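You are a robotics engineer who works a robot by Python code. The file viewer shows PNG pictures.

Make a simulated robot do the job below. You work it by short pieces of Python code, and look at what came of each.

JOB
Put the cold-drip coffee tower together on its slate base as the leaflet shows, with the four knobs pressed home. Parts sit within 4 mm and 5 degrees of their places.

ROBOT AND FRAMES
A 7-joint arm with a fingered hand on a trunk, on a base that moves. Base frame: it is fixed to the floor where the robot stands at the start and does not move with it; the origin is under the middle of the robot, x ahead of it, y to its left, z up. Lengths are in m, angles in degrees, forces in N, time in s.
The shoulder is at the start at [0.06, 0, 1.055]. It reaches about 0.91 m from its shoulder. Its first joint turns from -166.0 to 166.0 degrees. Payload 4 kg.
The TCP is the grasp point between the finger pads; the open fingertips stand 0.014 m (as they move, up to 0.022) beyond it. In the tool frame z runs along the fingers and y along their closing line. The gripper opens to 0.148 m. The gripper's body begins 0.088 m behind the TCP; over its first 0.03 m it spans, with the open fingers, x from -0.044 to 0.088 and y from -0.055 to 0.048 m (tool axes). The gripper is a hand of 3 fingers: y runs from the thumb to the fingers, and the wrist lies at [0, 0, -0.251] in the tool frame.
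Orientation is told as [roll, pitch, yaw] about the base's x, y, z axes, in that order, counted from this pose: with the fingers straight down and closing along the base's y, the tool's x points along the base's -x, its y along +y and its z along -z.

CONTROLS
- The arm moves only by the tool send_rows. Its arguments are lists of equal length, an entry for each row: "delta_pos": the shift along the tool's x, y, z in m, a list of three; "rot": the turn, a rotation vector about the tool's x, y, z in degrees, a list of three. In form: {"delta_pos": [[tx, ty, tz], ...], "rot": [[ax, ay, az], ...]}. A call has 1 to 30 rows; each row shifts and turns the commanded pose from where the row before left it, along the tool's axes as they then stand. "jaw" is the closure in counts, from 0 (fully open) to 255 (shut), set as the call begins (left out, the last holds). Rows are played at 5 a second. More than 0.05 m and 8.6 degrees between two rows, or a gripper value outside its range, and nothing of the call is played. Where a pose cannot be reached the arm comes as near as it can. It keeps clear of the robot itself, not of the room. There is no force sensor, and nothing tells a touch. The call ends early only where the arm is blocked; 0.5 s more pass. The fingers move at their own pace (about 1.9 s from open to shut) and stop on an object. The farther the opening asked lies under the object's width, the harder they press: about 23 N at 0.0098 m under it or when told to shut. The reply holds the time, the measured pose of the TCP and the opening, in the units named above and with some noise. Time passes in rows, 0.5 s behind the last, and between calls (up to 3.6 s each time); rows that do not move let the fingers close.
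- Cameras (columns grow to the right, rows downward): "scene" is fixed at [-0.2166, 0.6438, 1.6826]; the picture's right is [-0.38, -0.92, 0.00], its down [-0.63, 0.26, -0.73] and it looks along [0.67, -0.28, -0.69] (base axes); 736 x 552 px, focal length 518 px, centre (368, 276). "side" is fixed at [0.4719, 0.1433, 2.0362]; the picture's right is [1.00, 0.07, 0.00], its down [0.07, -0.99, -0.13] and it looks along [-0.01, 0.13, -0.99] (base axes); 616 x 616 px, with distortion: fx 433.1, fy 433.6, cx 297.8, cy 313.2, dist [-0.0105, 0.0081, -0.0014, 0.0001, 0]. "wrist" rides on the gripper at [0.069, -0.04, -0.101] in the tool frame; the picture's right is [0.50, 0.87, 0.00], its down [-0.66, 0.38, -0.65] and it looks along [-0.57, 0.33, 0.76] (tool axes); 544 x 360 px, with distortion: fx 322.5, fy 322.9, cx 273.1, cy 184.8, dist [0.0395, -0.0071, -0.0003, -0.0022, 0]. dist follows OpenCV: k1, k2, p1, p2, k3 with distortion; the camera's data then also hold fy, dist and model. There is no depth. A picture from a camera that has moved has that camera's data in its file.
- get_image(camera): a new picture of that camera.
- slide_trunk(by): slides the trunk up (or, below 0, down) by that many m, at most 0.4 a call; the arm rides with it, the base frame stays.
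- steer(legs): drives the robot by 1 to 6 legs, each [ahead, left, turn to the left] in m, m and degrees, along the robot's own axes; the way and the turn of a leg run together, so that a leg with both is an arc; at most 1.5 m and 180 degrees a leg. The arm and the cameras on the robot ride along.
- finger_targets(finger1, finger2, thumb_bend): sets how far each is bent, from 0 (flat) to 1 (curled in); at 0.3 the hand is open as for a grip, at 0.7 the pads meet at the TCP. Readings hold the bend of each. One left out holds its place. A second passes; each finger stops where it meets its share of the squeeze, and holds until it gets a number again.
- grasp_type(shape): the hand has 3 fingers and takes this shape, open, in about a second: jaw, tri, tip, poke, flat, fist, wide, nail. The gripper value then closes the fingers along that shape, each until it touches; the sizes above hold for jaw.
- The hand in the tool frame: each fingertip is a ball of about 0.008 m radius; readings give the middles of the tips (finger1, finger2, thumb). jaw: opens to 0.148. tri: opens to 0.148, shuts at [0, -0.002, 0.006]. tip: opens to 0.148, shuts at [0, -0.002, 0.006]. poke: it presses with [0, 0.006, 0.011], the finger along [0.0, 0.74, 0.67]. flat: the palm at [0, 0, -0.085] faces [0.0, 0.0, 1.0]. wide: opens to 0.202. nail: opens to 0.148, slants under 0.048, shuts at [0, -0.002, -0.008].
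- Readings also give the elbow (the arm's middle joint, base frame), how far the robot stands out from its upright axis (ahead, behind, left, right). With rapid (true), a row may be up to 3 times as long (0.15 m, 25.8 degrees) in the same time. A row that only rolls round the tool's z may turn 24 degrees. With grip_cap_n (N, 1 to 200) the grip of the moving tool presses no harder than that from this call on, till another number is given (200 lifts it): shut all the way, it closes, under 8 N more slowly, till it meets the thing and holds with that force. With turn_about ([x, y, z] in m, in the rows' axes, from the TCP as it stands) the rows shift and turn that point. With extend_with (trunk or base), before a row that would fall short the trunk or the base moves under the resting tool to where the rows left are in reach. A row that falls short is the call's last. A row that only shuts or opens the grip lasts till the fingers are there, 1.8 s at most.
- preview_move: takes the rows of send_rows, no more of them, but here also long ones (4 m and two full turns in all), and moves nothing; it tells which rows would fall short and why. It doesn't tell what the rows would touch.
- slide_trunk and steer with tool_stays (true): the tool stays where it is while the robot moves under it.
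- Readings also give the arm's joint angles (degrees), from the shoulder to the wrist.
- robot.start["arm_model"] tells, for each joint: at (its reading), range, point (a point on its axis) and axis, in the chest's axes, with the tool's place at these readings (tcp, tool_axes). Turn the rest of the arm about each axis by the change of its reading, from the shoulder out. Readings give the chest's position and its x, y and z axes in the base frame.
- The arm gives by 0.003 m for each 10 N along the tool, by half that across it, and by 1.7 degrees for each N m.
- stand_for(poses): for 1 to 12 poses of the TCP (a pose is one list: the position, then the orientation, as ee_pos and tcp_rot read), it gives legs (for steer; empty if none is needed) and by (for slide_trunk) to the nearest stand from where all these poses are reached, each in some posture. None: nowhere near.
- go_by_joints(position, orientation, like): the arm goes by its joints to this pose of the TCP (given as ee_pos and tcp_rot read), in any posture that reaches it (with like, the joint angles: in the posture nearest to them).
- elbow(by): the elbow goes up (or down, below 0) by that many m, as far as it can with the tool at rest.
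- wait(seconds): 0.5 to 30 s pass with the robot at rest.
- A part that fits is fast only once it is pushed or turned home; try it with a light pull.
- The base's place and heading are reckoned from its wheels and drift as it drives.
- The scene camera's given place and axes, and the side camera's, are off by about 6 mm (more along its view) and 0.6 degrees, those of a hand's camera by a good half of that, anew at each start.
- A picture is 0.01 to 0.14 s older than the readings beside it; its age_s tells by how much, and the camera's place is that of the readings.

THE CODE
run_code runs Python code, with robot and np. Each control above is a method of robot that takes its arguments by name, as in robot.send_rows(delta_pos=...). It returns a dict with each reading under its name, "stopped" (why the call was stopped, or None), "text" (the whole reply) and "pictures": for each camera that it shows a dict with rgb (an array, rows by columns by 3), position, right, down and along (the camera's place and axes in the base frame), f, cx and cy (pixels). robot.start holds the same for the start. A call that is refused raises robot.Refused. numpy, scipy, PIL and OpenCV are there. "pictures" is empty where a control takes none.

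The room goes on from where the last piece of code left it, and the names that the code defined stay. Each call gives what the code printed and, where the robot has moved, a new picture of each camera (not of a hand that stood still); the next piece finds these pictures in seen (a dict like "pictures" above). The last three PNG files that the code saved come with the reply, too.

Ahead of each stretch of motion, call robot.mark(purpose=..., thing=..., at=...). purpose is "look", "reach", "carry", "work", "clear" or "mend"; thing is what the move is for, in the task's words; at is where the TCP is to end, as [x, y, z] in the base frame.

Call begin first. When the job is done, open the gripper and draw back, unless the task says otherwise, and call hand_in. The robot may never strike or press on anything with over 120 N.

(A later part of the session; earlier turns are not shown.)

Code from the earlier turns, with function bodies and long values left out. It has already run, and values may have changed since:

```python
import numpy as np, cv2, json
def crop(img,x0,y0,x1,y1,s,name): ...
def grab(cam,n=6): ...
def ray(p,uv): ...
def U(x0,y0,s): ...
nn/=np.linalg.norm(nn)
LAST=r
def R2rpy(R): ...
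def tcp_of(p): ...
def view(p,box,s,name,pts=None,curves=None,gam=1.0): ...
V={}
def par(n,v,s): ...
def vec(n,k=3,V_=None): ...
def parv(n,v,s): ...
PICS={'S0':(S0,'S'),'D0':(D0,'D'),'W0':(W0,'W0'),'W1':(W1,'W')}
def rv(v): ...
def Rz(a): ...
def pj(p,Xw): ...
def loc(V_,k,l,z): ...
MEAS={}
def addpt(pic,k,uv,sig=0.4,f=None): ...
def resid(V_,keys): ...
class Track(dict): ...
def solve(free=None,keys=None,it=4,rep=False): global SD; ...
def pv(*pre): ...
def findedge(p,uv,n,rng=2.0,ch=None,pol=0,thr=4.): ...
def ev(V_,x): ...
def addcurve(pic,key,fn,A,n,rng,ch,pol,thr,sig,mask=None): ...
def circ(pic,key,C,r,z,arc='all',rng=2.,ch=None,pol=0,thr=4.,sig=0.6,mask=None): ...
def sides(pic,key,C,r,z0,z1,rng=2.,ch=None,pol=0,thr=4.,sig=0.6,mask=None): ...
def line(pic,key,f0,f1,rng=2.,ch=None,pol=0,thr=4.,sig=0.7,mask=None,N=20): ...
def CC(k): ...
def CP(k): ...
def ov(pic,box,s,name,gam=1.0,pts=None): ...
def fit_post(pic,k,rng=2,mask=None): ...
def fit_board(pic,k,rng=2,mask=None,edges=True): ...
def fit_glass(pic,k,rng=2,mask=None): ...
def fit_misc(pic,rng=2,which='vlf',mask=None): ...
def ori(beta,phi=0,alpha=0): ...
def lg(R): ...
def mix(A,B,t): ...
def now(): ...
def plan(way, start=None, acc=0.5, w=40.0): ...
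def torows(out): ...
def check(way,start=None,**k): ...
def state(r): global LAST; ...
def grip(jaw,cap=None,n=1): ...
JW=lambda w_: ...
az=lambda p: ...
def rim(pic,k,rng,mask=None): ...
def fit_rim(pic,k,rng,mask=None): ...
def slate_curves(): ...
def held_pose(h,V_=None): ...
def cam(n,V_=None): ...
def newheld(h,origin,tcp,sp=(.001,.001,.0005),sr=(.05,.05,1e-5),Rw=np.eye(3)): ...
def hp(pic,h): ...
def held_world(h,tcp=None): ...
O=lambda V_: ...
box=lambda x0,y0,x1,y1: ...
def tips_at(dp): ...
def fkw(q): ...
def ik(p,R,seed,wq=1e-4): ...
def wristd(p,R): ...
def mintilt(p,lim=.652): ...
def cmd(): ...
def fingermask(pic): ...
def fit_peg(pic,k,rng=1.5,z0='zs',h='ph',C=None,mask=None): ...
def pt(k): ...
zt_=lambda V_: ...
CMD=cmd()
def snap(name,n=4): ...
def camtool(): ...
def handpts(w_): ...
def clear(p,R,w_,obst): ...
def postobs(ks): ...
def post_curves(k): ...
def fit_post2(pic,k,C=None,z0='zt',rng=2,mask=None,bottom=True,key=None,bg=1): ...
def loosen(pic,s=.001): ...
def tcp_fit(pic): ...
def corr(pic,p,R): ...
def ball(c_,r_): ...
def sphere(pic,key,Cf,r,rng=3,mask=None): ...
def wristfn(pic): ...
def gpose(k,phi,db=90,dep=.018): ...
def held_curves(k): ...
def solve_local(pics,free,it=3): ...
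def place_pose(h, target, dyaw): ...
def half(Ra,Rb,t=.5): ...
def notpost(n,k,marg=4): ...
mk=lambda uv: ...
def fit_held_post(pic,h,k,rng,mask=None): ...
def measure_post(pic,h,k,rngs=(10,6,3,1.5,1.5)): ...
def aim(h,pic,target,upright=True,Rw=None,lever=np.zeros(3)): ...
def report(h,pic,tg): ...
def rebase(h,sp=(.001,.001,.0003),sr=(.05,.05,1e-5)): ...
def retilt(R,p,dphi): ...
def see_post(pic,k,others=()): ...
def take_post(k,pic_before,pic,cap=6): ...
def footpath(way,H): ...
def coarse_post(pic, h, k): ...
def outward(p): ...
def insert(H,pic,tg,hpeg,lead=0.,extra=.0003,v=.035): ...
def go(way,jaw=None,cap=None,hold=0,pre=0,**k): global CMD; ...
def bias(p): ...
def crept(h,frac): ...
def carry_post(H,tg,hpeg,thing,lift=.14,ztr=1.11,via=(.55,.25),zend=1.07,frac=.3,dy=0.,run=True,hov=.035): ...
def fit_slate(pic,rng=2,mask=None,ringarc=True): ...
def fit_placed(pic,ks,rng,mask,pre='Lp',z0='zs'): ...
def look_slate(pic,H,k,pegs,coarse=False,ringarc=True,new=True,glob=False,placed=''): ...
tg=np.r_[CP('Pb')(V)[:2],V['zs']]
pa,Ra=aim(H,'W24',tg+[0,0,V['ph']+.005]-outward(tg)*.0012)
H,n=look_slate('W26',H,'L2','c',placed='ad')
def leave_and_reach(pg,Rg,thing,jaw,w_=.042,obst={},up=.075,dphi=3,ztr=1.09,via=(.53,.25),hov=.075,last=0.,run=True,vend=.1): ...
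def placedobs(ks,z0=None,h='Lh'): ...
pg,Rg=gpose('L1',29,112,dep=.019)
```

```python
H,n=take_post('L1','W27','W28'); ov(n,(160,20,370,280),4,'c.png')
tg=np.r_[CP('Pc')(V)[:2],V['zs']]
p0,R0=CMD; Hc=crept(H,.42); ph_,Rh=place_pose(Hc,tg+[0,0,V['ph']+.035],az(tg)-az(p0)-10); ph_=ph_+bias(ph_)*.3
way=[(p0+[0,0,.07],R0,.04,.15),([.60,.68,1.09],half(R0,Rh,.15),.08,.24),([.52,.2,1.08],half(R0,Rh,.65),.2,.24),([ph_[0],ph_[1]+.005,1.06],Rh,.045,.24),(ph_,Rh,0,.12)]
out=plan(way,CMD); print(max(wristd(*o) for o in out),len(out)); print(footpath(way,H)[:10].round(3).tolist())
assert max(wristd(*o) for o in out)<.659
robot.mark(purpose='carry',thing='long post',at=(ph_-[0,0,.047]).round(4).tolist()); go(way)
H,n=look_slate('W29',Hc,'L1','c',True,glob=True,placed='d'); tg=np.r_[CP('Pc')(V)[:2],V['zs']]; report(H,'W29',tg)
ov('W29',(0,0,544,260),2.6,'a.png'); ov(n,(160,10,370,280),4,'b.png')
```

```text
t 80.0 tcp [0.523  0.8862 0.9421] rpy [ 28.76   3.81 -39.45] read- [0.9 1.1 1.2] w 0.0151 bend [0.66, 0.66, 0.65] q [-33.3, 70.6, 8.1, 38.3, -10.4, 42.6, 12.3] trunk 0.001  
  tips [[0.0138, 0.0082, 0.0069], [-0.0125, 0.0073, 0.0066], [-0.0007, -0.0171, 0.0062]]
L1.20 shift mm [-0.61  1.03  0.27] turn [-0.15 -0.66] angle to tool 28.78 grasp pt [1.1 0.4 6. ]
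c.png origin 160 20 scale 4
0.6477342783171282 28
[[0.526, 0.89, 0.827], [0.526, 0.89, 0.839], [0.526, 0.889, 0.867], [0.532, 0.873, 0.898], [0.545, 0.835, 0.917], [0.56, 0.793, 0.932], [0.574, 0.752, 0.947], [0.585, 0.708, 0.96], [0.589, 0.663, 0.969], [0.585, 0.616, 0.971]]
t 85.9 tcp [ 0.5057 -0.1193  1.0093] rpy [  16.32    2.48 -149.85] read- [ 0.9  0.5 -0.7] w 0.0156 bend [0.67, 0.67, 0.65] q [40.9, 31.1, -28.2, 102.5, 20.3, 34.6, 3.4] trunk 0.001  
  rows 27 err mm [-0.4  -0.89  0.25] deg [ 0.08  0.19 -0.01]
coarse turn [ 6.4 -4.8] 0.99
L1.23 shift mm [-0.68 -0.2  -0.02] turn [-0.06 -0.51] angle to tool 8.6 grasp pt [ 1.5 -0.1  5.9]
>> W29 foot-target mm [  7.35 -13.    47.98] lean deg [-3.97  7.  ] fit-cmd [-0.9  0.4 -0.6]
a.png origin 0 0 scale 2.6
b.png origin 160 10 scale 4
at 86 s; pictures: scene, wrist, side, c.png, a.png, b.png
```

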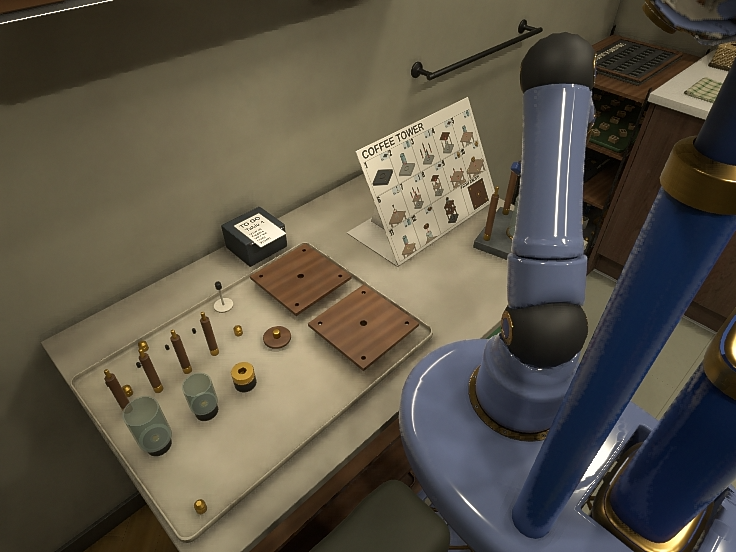

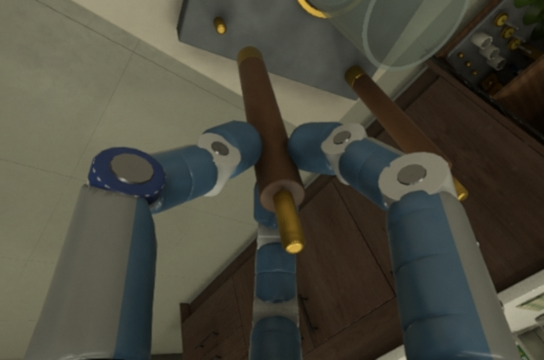

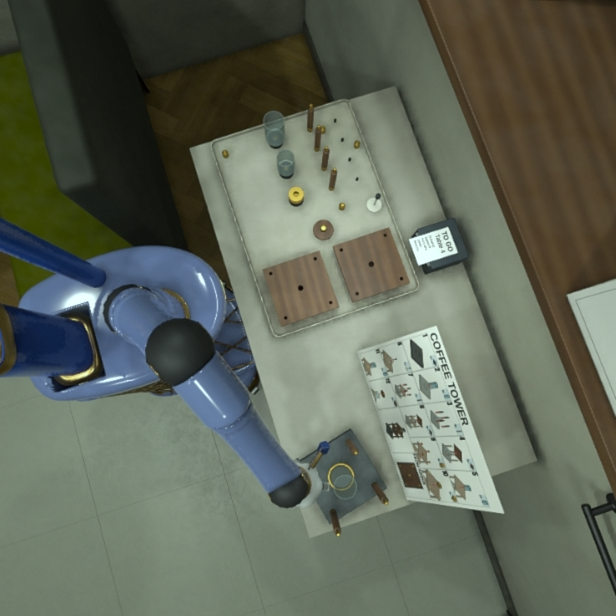

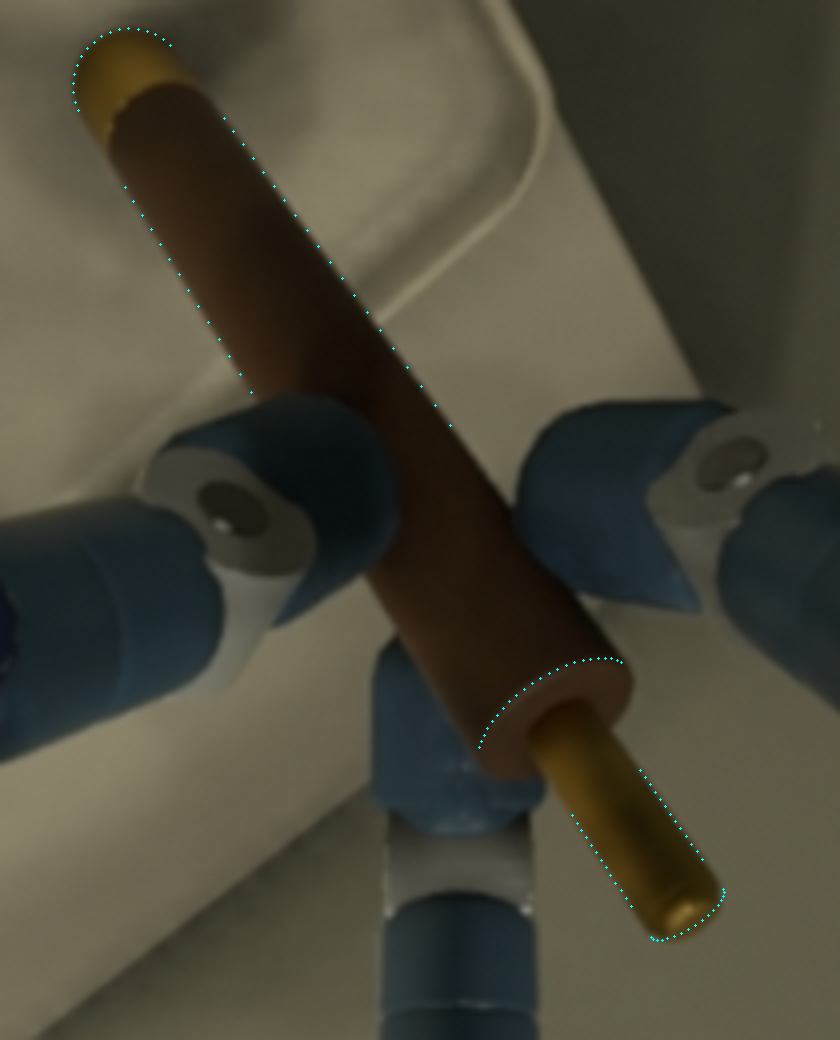

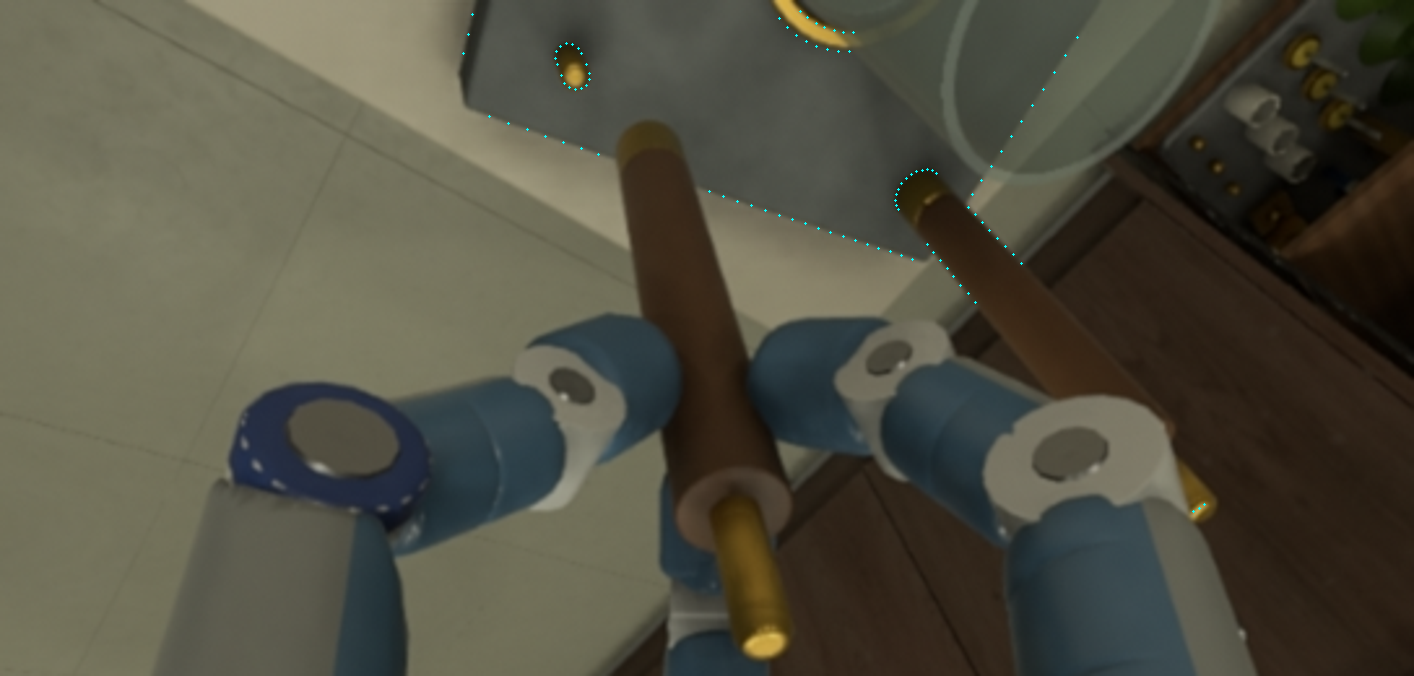

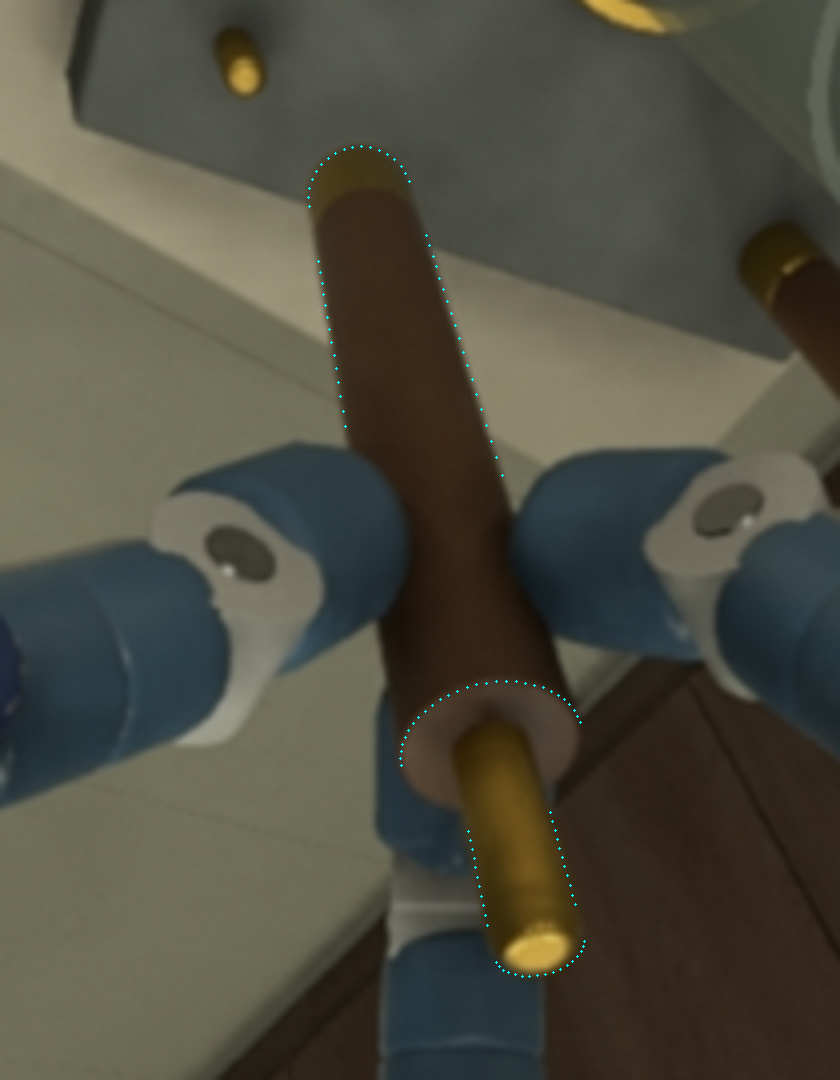

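```python
print(LAST['fingertips'])
pa,Ra=aim(H,'W29',tg+[0,0,V['ph']+.006]-outward(tg)*.001)
go([(pa+[0,0,.014],Ra,.008,.08),(pa,Ra,0,.05)])
H,n=look_slate('W30',H,'L1','',placed='d'); report(H,'W30',tg)
ov('W30',(120,0,544,200),3.2,'a.png'); ov(n,(180,10,370,270),5,'b.png')
```

```text
[[0.0119, 0.0076, 0.0061], [-0.0124, 0.0073, 0.0059], [0.0, -0.0154, 0.0052]]
t 87.2 tcp [ 0.5067 -0.1196  0.9795] rpy [   8.53    2.83 -150.25] read- [0.5 0.  0.4] w 0.0155 bend [0.67, 0.67, 0.65] q [45.6, 37.3, -25.4, 95.5, 22.6, 43.0, 1.6] trunk 0.001  
  rows 5 err mm [ 0.47 -0.39 -0.51] deg [-0.02 -0.2  -0.05]
L1.24 shift mm [-0.22 -0.07 -0.11] turn [ 0.32 -0.04] angle to tool 8.29 grasp pt [ 1.6 -0.4  6.1]
>> W30 foot-target mm [ 1.49  0.32 18.13] lean deg [-0.68  0.28] fit-cmd [-0.1  0.4 -0.1]
a.png origin 120 0 scale 3.2
b.png origin 180 10 scale 5
at 87 s; pictures: scene, wrist, side, a.png, b.png
```

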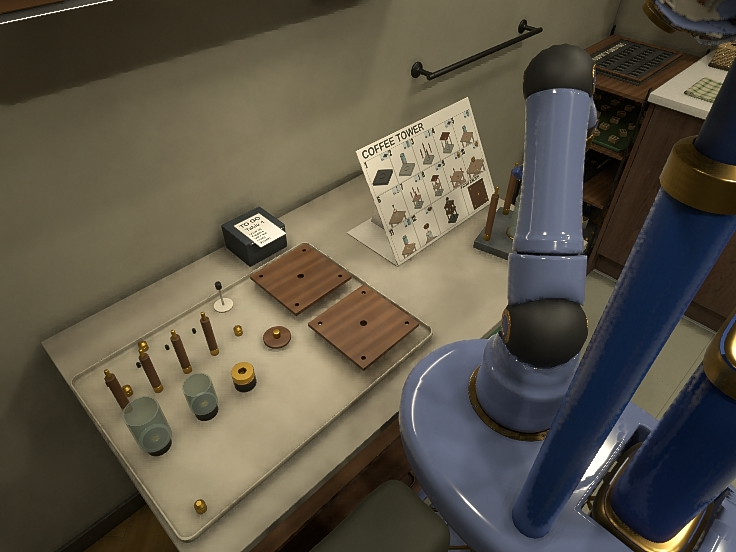

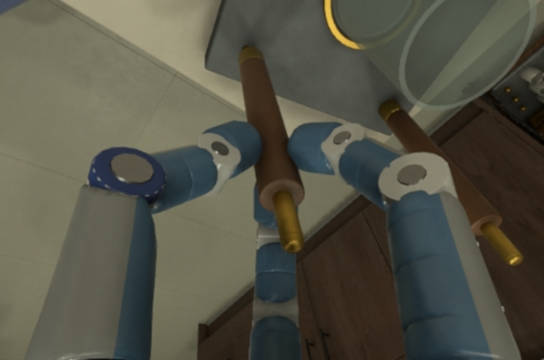

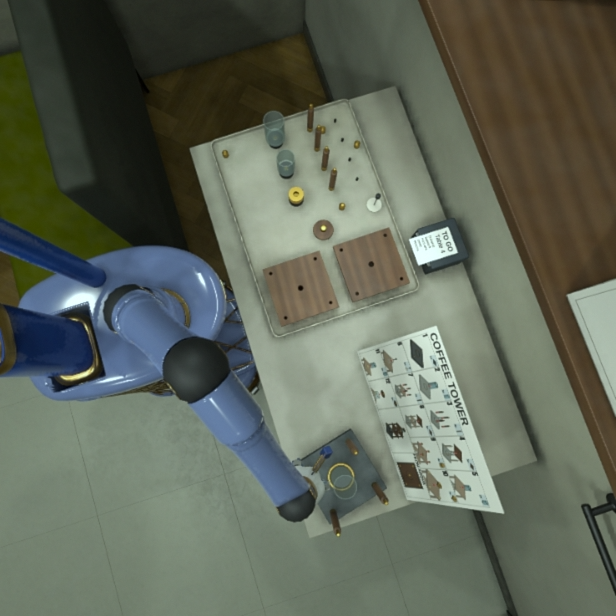

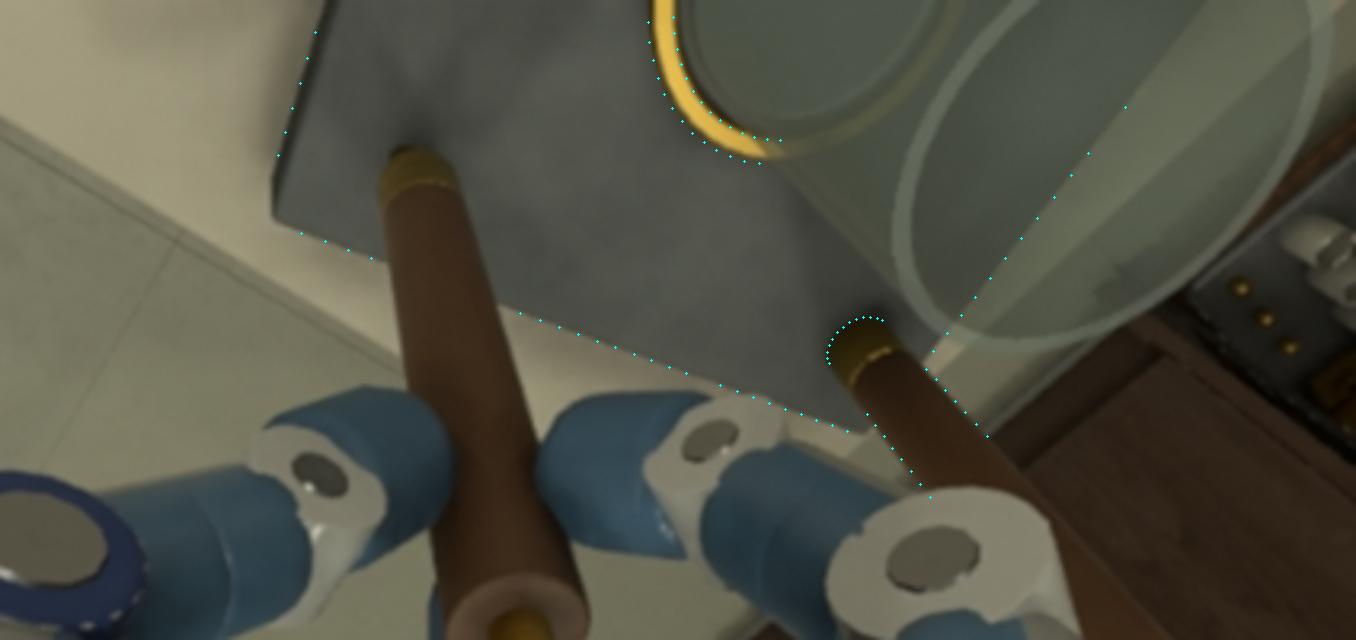

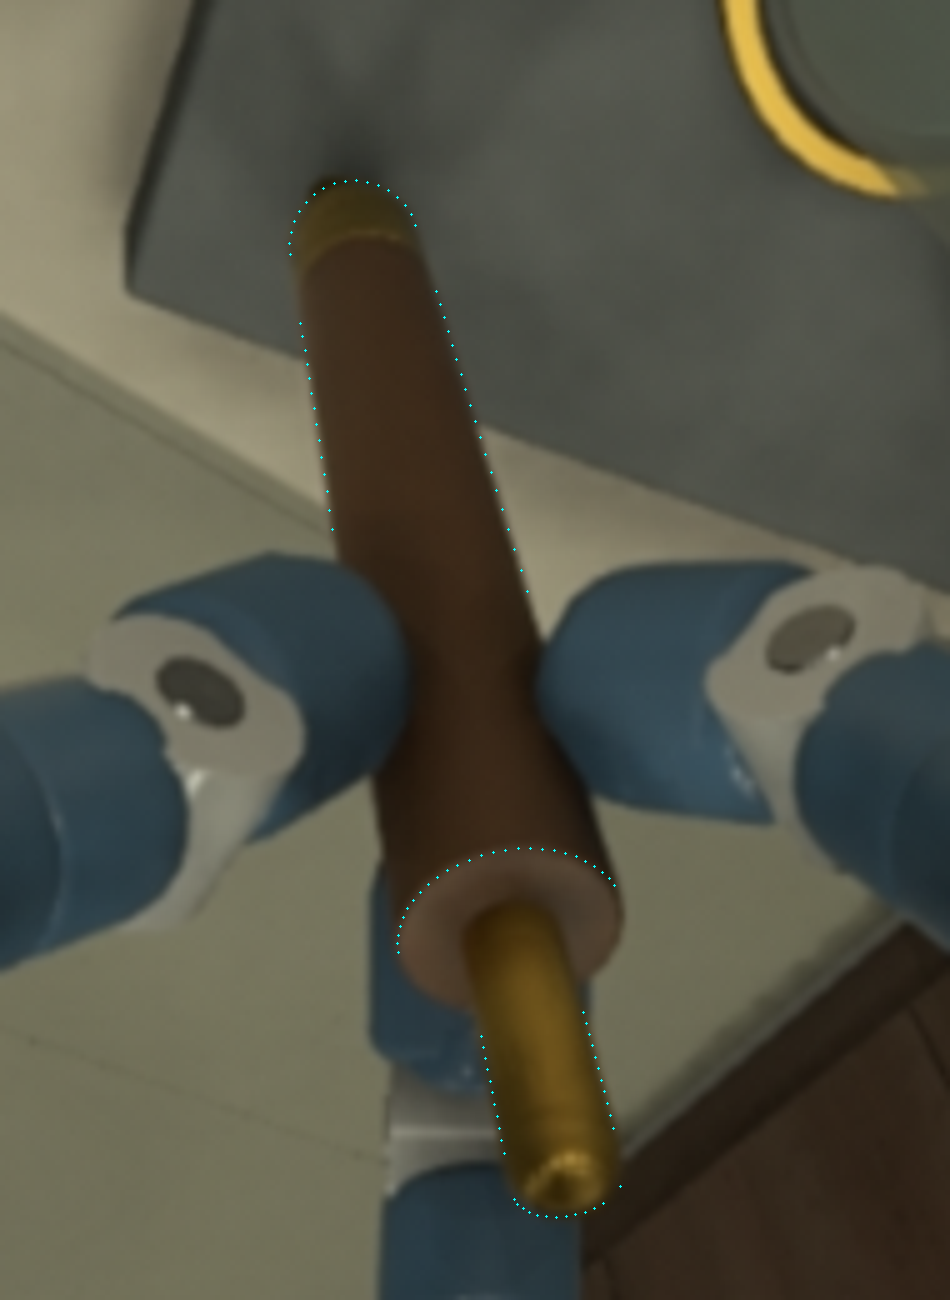

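```python
camdir=CMD[1]@np.array([.866,-.5,0]);camdir[2]=0
insert(H,'W30',tg+camdir*.0003,V['ph']+.001,.0003,extra=-.001)
H,n=look_slate('W31',H,'L1','',placed='d'); report(H,'W31',tg)
ov(n,(180,10,370,270),4,'b.png')
```

```text
t 88.1 tcp [ 0.5018 -0.1196  0.9645] rpy [   8.68    2.93 -150.28] read- [ 3.  -0.   0.9] w 0.0156 bend [0.67, 0.67, 0.65] q [46.3, 38.5, -24.6, 96.5, 23.5, 40.7, 0.6] trunk 0.001  
  rows 3 err mm [-2.84 -0.45  1.64] deg [-0.1  -0.37 -0.09]
L1.25 shift mm [0.46 0.08 0.26] turn [0.39 0.7 ] angle to tool 8.25 grasp pt [1.4 0.1 5.8]
>> W31 foot-target mm [0.   0.89 3.28] lean deg [-1.46 -0.17] fit-cmd [-1.5  0.5  1.8]
b.png origin 180 10 scale 4
at 88 s; pictures: scene, wrist, side, b.png
```

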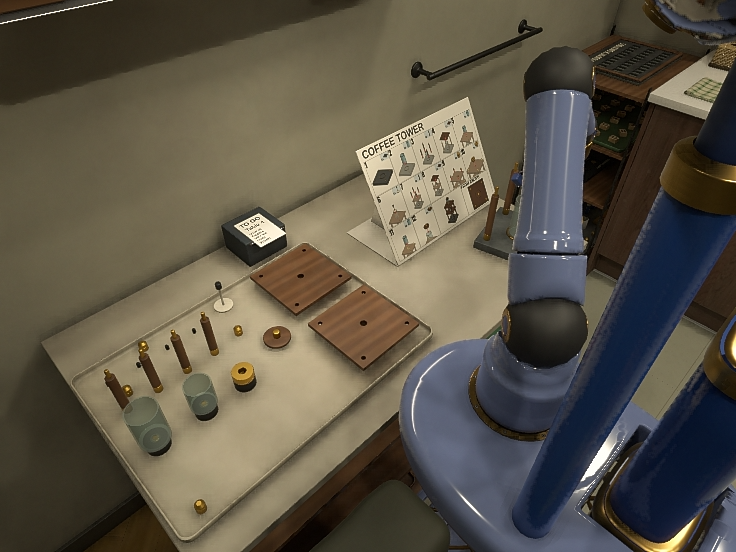

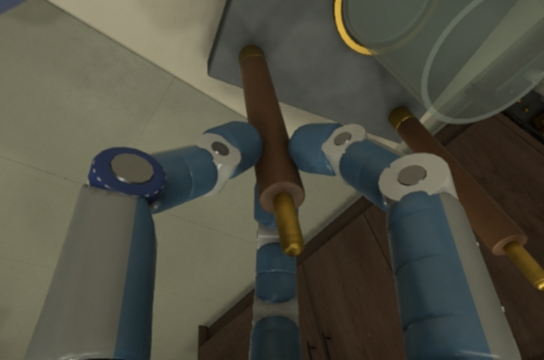

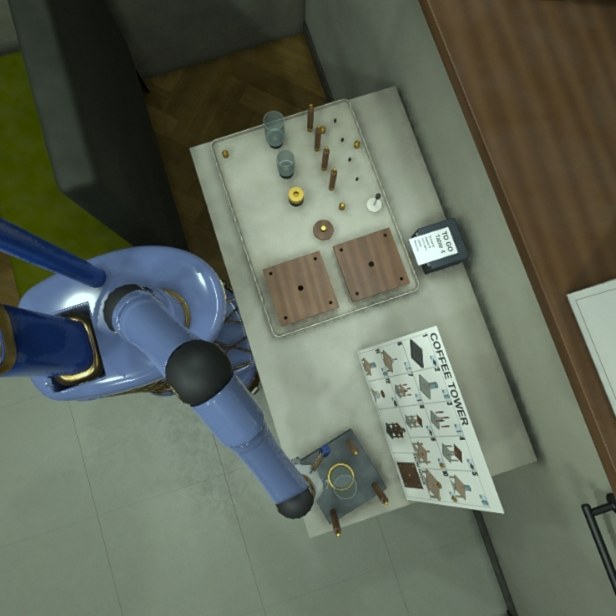

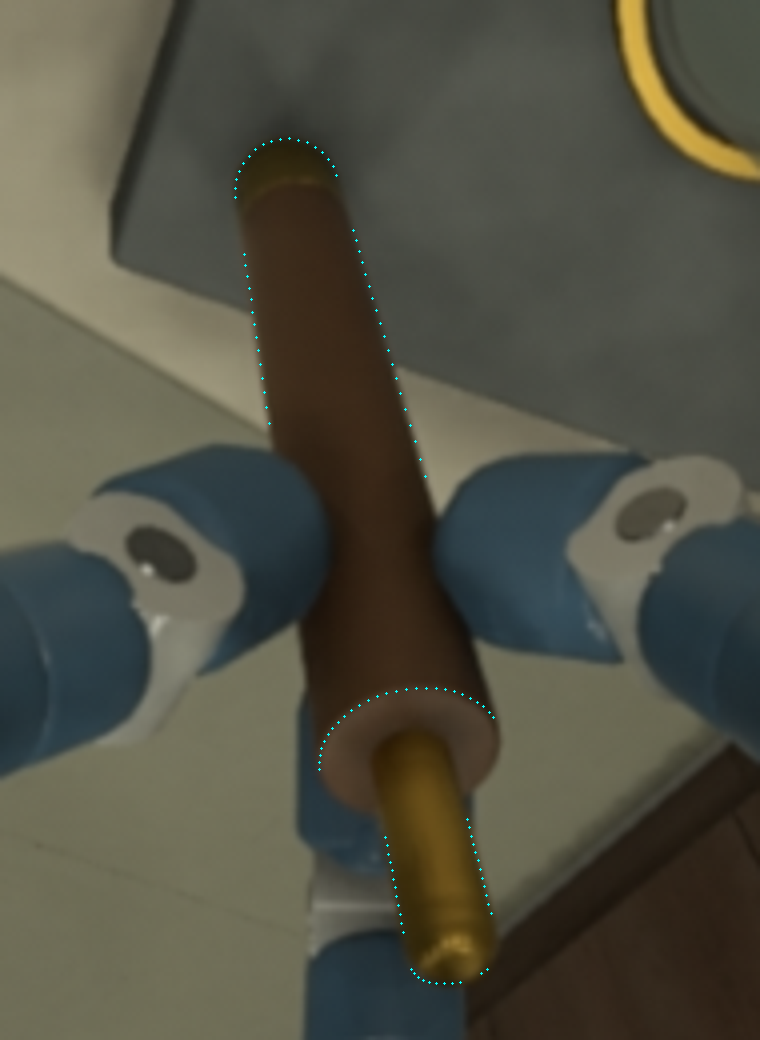

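```python
robot.mark(purpose='clear',thing='long post',at=(CMD[0]+[0,0,.08]).round(4).tolist())
grip(JW(.05))
snap('W32');loosen('W32'); fm=fingermask('W32')
newheld('L1f',np.r_[CP('Pc')(V)[:2],V['zs']],tcp_fit('W32'),sp=(.002,.002,.002))
Hf,n=measure_post('W32','L1f','L1',(8,5,3,1.5))
H_,n=look_slate('W32',Hf,'L1','',new=False,placed='d'); report(Hf,'W32',tg)
ov(n,(180,10,370,280),4,'b.png')
```

```text
t 89.5 tcp [ 0.5031 -0.1189  0.962 ] rpy [   8.5     2.77 -150.26] read- [ 2.5 -1.1 -0.4] w 0.05 bend [0.57, 0.57, 0.56] q [46.3, 38.6, -24.5, 96.6, 23.5, 40.6, 0.6] trunk 0.001  
  tips [[0.028, 0.0157, 0.0056], [-0.0276, 0.0171, 0.0058], [-0.0002, -0.0331, 0.0062]]
L1f.26 shift mm [-0.99 -1.04  0.25] turn [ 0.51 -0.14] angle to tool 9.19 grasp pt [-1.4  0.5  5.7]
>> W32 foot-target mm [-0.14  0.22  1.37] lean deg [-0.14 -0.5 ] fit-cmd [-0.9  0.5  0.2]
b.png origin 180 10 scale 4
at 90 s; pictures: scene, wrist, side, b.png
```

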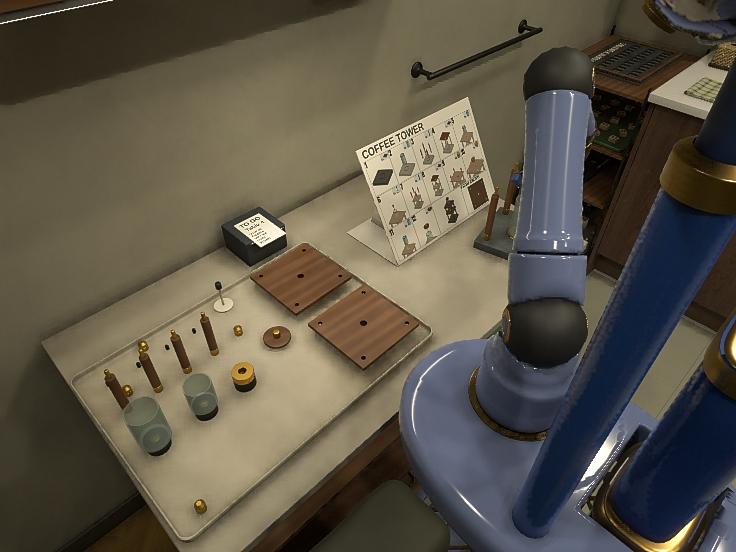

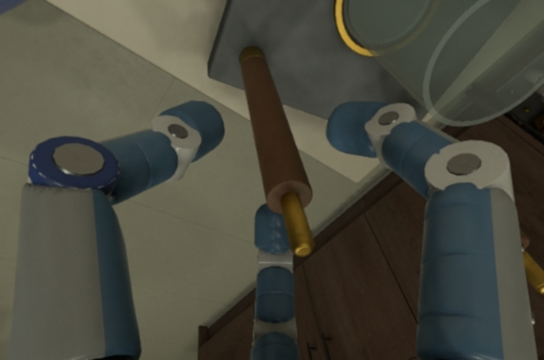

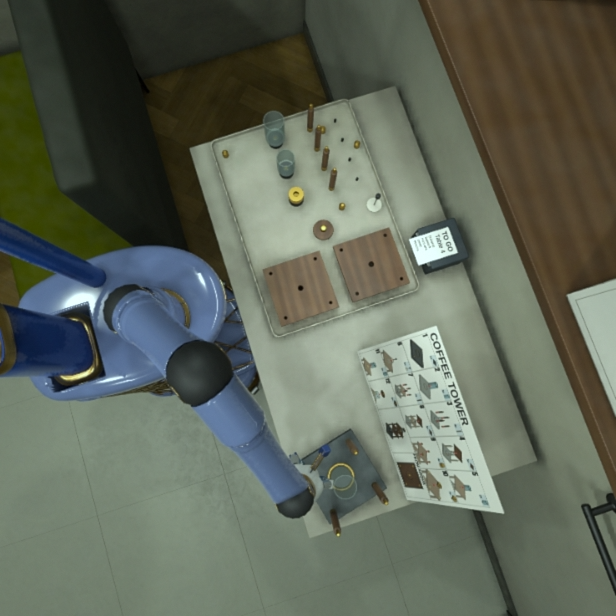

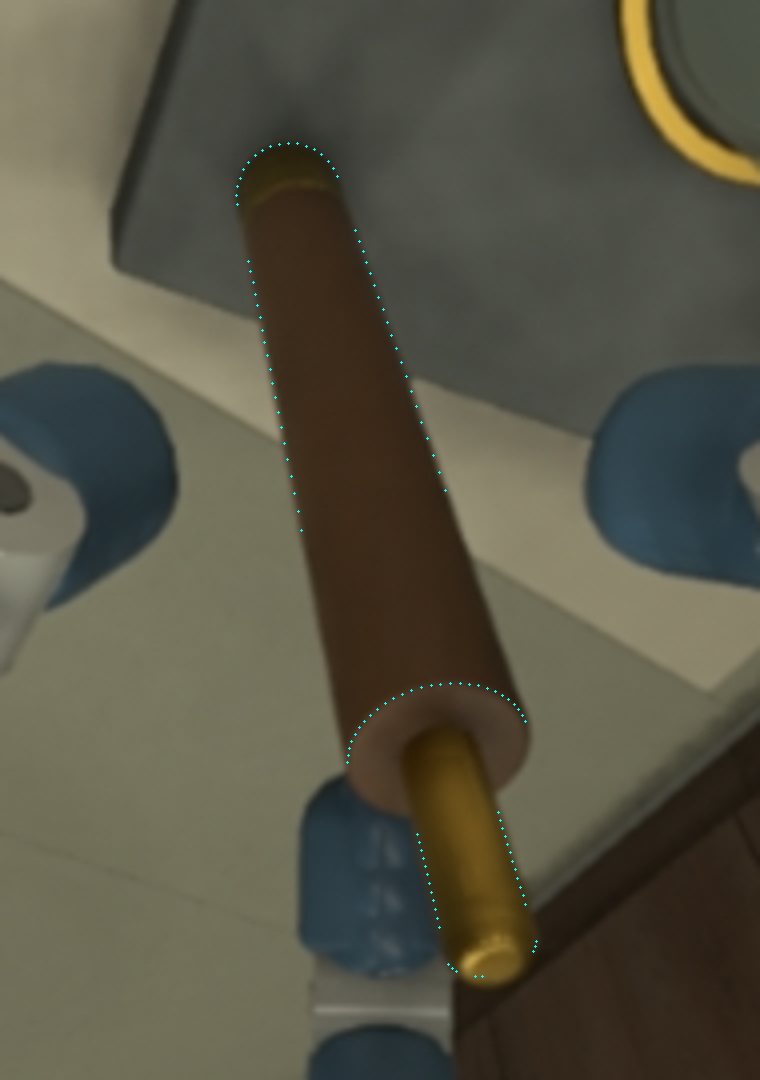

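```python
yawA=np.degrees(V['A_2']); cA=CC('A')(V); print(yawA,cA,V['zb'])
def board_ori(thumb_az,tilt): return ori(thumb_az-60,tilt,thumb_az)
Rb=board_ori(yawA+180,8); print(Rb[:,1],Rb[:,2])
ph_=np.r_[cA,0]+np.array([-nn[0],-nn[1],0])*.042+[0,0,V['zb']+.055]
p0,R0=CMD
way=[(p0+[0,0,.105],R0,.035,.15),([.47,.15,1.04],half(R0,Rb,.6),.12,.24),(ph_+[0,0,.04],Rb,.035,.24),(ph_,Rb,0,.12)]
out=plan(way,CMD); print(min(min(clear(*o,w_,placedobs('abcd')).values()) for o,w_ in zip(out,np.minimum(.05+.0156*np.arange(len(out)),.148))))
robot.mark(purpose='reach',thing='lower board',at=(ph_-[0,0,.06]).round(4).tolist())
go(way,jaw=0)
r=robot.grasp_type(shape='wide'); state(r); print(r['fingertips'],r['shape'])
snap('W33');loosen('W33'); PICS['S33']=(grab('scene',4),'S');PICS['D33']=(grab('side',4),'D')
crop(PICS['S33'][0]['rgb'],290,200,450,390,7,'a.png')
im=view(cam('W33'),(0,0,544,360),2.5,'b.png',{k:pt(k)(V)[0] for k in ['Ac','A1','A2','A3','A4','Ae1','Ae2','Ae3','Ae4']})
```

```text
22.77714525560688 [0.4563 0.3662] 0.856398679718041
[ 0.913   0.3834 -0.1392] [-0.1283 -0.0539 -0.9903]
13.9
t 93.3 tcp [0.4149 0.349  0.9117] rpy [ -8.05   0.02 -67.37] read- [ 1.9  0.3 -1.8] w 0.148 bend [0.3, 0.3, 0.3] q [0.8, 27.5, -0.6, 127.1, 0.1, 33.5, -2.1] trunk 0.001  
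  CMD resync [ 0.1125 -0.1445  0.1013] [-0.0113  0.0626  0.1027]
  rows 17 err mm [-2.69 -1.11  0.29] deg [-0.    0.05 -0.15]
t 94.2 tcp [0.415  0.3488 0.912 ] rpy [ -7.97   0.04 -67.42] read- [ 1.9  0.4 -1.7] w 0.2019 bend [0.05, 0.05, 0.0] q [0.9, 27.4, -0.6, 127.2, 0.1, 33.4, -2.2] trunk 0.001  
[[0.095, 0.0538, -0.0113], [-0.0948, 0.0551, -0.0109], [0.0006, -0.1093, -0.013]] wide
b.png origin 0 0 scale 2.5
at 94 s; pictures: scene, wrist, side, a.png, b.png
```

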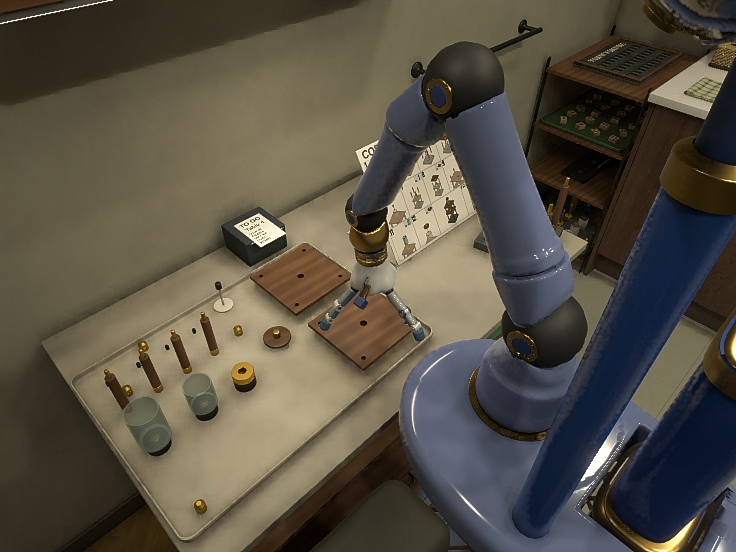

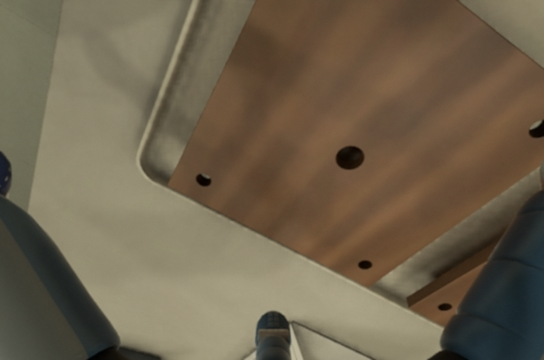

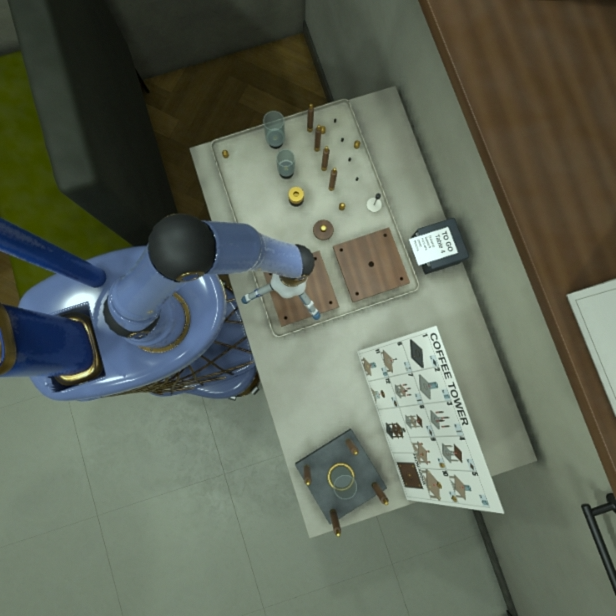

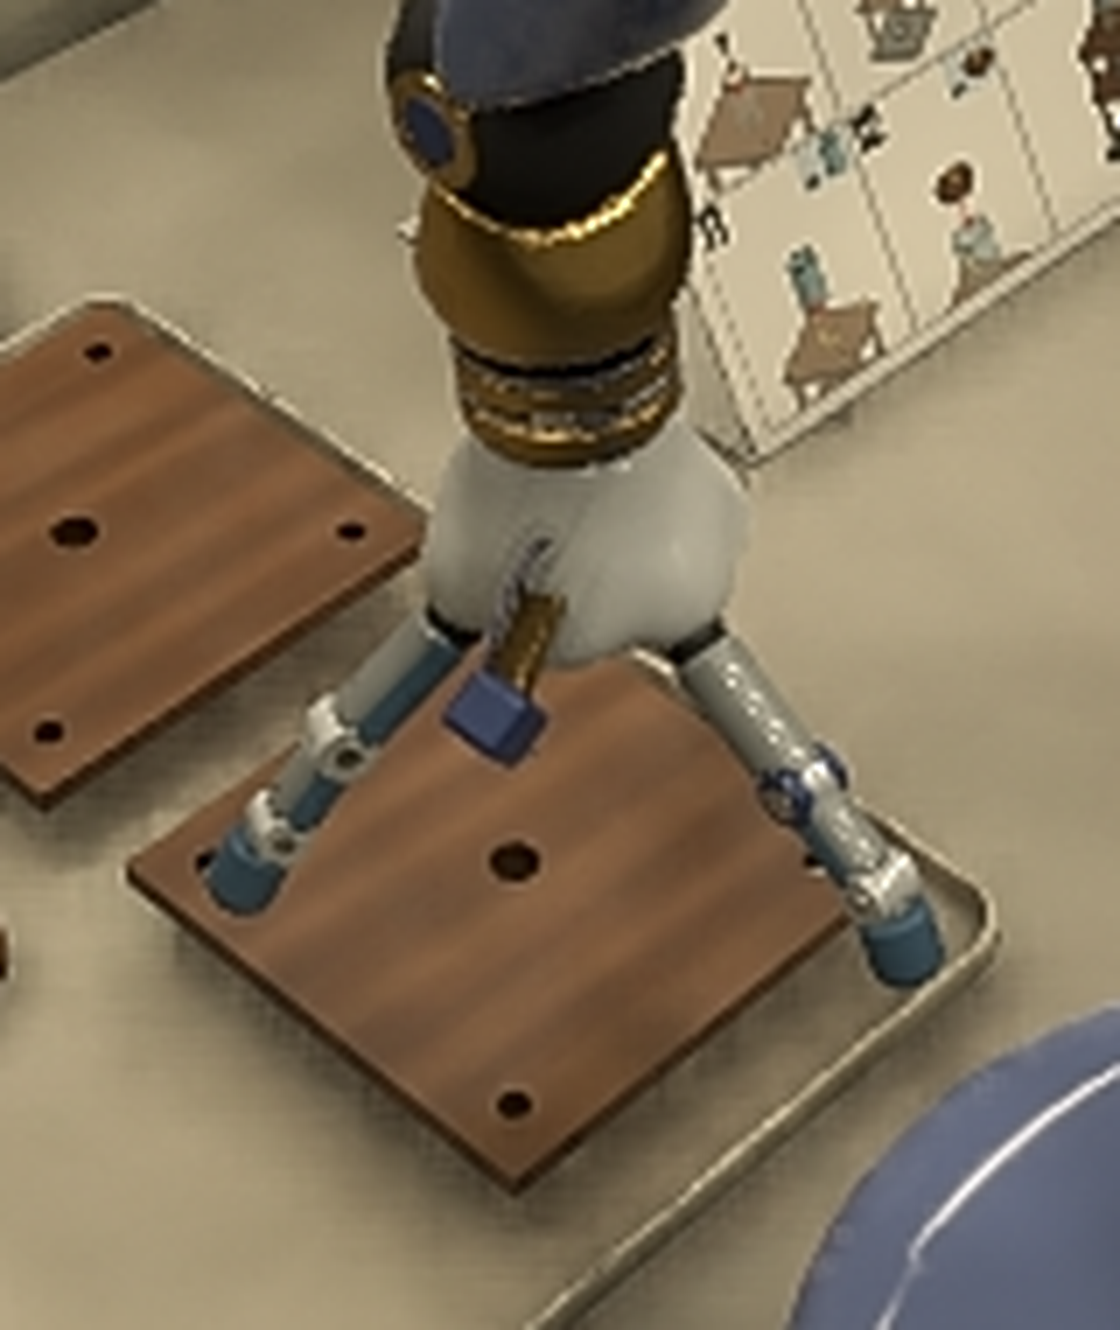

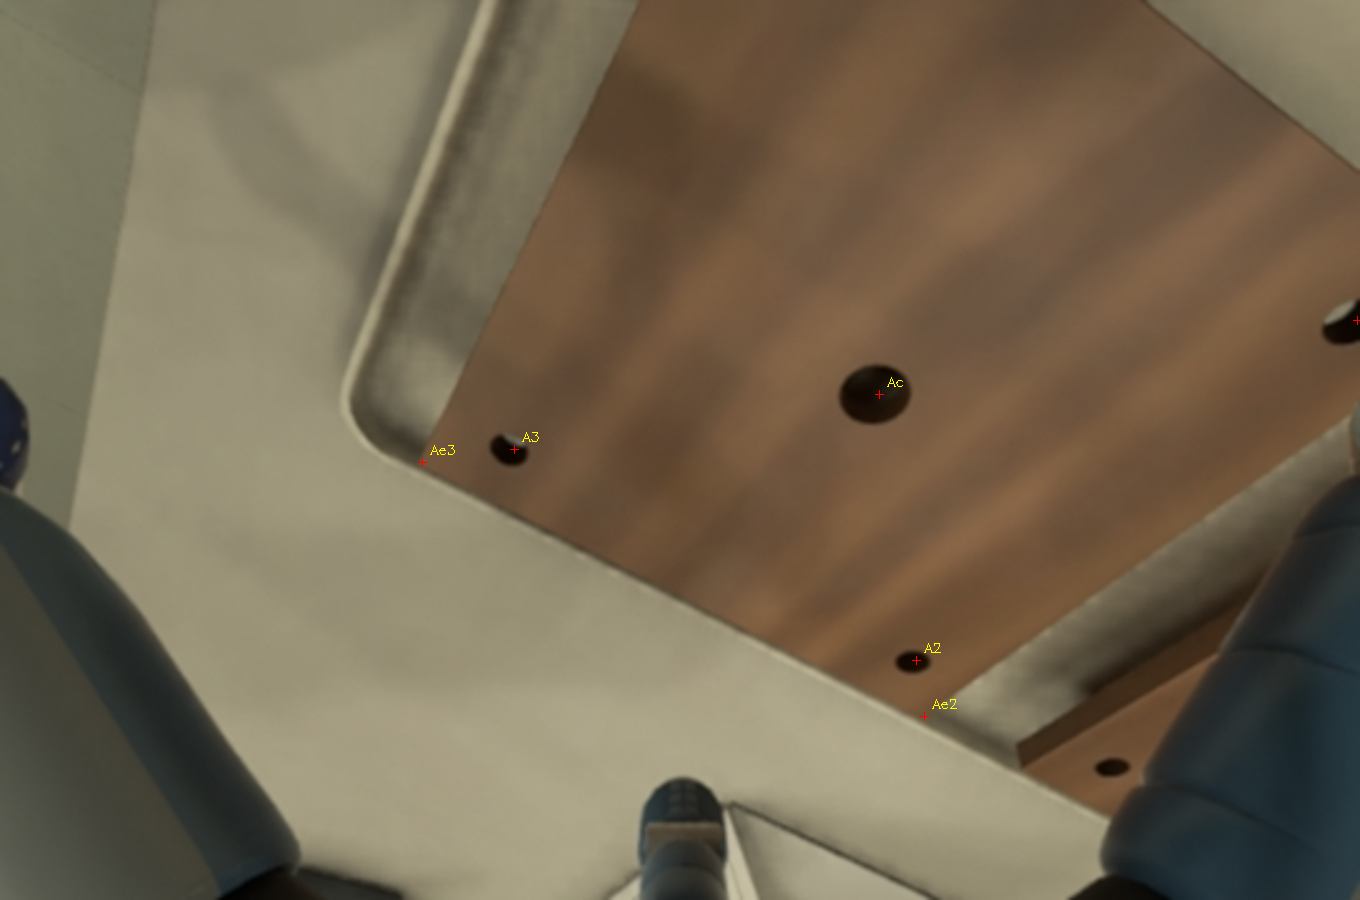

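```python
fm=fingermask('W33')
par('btk',.008,.003)
def fit_board(pic,k,rng=2,mask=None,edges=True,z='zb',C=None):
    for h_ in '1234c':
        circ(pic,k+h_,CP(k+h_),k+('cr' if h_=='c' else 'hr'),'zb','far' if h_!='c' else 'all',rng,ch=[1,0,0],pol=1,thr=8,mask=mask)
    if edges:
        for a_,b_ in ('12','23','34','41'):
            f0,f1=pt(k+'e'+a_),pt(k+'e'+b_); mid=(f0(V)+f1(V))[0]/2; out=mid-pt(k+'c')(V)[0]; out/=np.linalg.norm(out); d_=cam(pic)['position']-mid; c_=d_@out/np.linalg.norm(d_)
            if c_<-.02: line(pic,k+'e'+a_,f0,f1,rng,ch=[0,0,1],thr=6,mask=mask,N=30)
            elif c_>.4:
                line(pic,k+'e'+a_,f0,f1,rng,ch=[1,0,0],thr=6,mask=mask,N=30); line(pic,k+'eb'+a_,lambda V_,f=f0:f(V_)-[0,0,V_['btk']],lambda V_,f=f1:f(V_)-[0,0,V_['btk']],rng,ch=[0,.3,.7],thr=6,mask=mask,N=30)
for rr in (4,2,1.5):
    fit_board('W33','A',rr,fm); fit_board('W33','B',min(rr,3),lambda uv:fm(uv)&(uv[:,0]<470)); solve_local(['W33'],['nW33','btk'])
for p_ in ('W9','W10'): fit_board(p_,'B',2,lambda uv,f=fingermask(p_):f(uv)&(uv[:,0]>150))
solve(it=2,keys=[k for k in MEAS if '@' not in k[0]]); pv('A','B','bs','btk','zb','zt','cW','nW33'); print((tcp_fit('W33')[0]-CMD[0])*1000)
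pf,Rf=tcp_fit('W33'); Sc=cam('S33'); m=U(290,200,7)
for nm,ang,L in (('thumb',270,[(700,650),(805,785),(880,890),(903,955)]),('f1',30,[(450,625),(335,735),(272,828),(245,880)])):
    d_=Rf@np.array([np.cos(np.radians(ang)),np.sin(np.radians(ang)),0]); nr=np.cross(d_,Rf[:,2]); o=[]
    for uv in L:
        v=ray(Sc,m(*uv)); X_=Sc['position']+v*((pf-Sc['position'])@nr)/(v@nr); o.append([(X_-pf)@d_,(X_-pf)@Rf[:,2]])
    o=np.array(o); print(nm,o.round(4).tolist(),np.degrees(np.arctan2(np.diff(o[:,0]),np.diff(o[:,1]))).round(0))
ov('W33',(0,0,544,360),2.5,'b.png')
im=view(cam('D33'),(290,420,400,545),8,'a.png',{k:np.r_[CP('P'+k)(V)[:2],V['zs']+V['Lh']+V['th']] for k in 'abcd'})
```

```text
A _0=0.4562(0.3) _1=0.3662(0.3) _2=0.3981(1.0) hr=0.0045(0.1) cr=0.0078(0.1)
B _0=0.6497(0.3) _1=0.4476(0.3) _2=0.3997(1.2) hr=0.0044(0.1) cr=0.0074(0.2)
bs =0.0850(0.1)
btk =0.0091(0.3)
zb =0.8564(0.5)
zt =0.8244(0.6)
cW 0=-0.0019(0.2) 1=-0.0014(0.4) 2=-0.0050(0.4) 3=-0.0019(0.4) 4=-0.0052(0.6) 5=0.0054(0.5)
nW33 =0.0000(0.0) 0=0.0007(0.3) 1=0.0007(0.3) 2=-0.0013(0.3) 3=0.0011(0.6) 4=0.0004(0.5) 5=0.0002(0.5)
[-2.0024 -0.2841 -0.9317]
thumb [[0.0401, -0.085], [0.0763, -0.0566], [0.1018, -0.0333], [0.109, -0.0135]] [52. 47. 20.]
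f1 [[0.0413, -0.0855], [0.0777, -0.0569], [0.0996, -0.029], [0.1099, -0.0123]] [52. 38. 32.]
b.png origin 0 0 scale 2.5
a.png origin 290 420 scale 8
at 94 s; pictures: b.png, a.png
```

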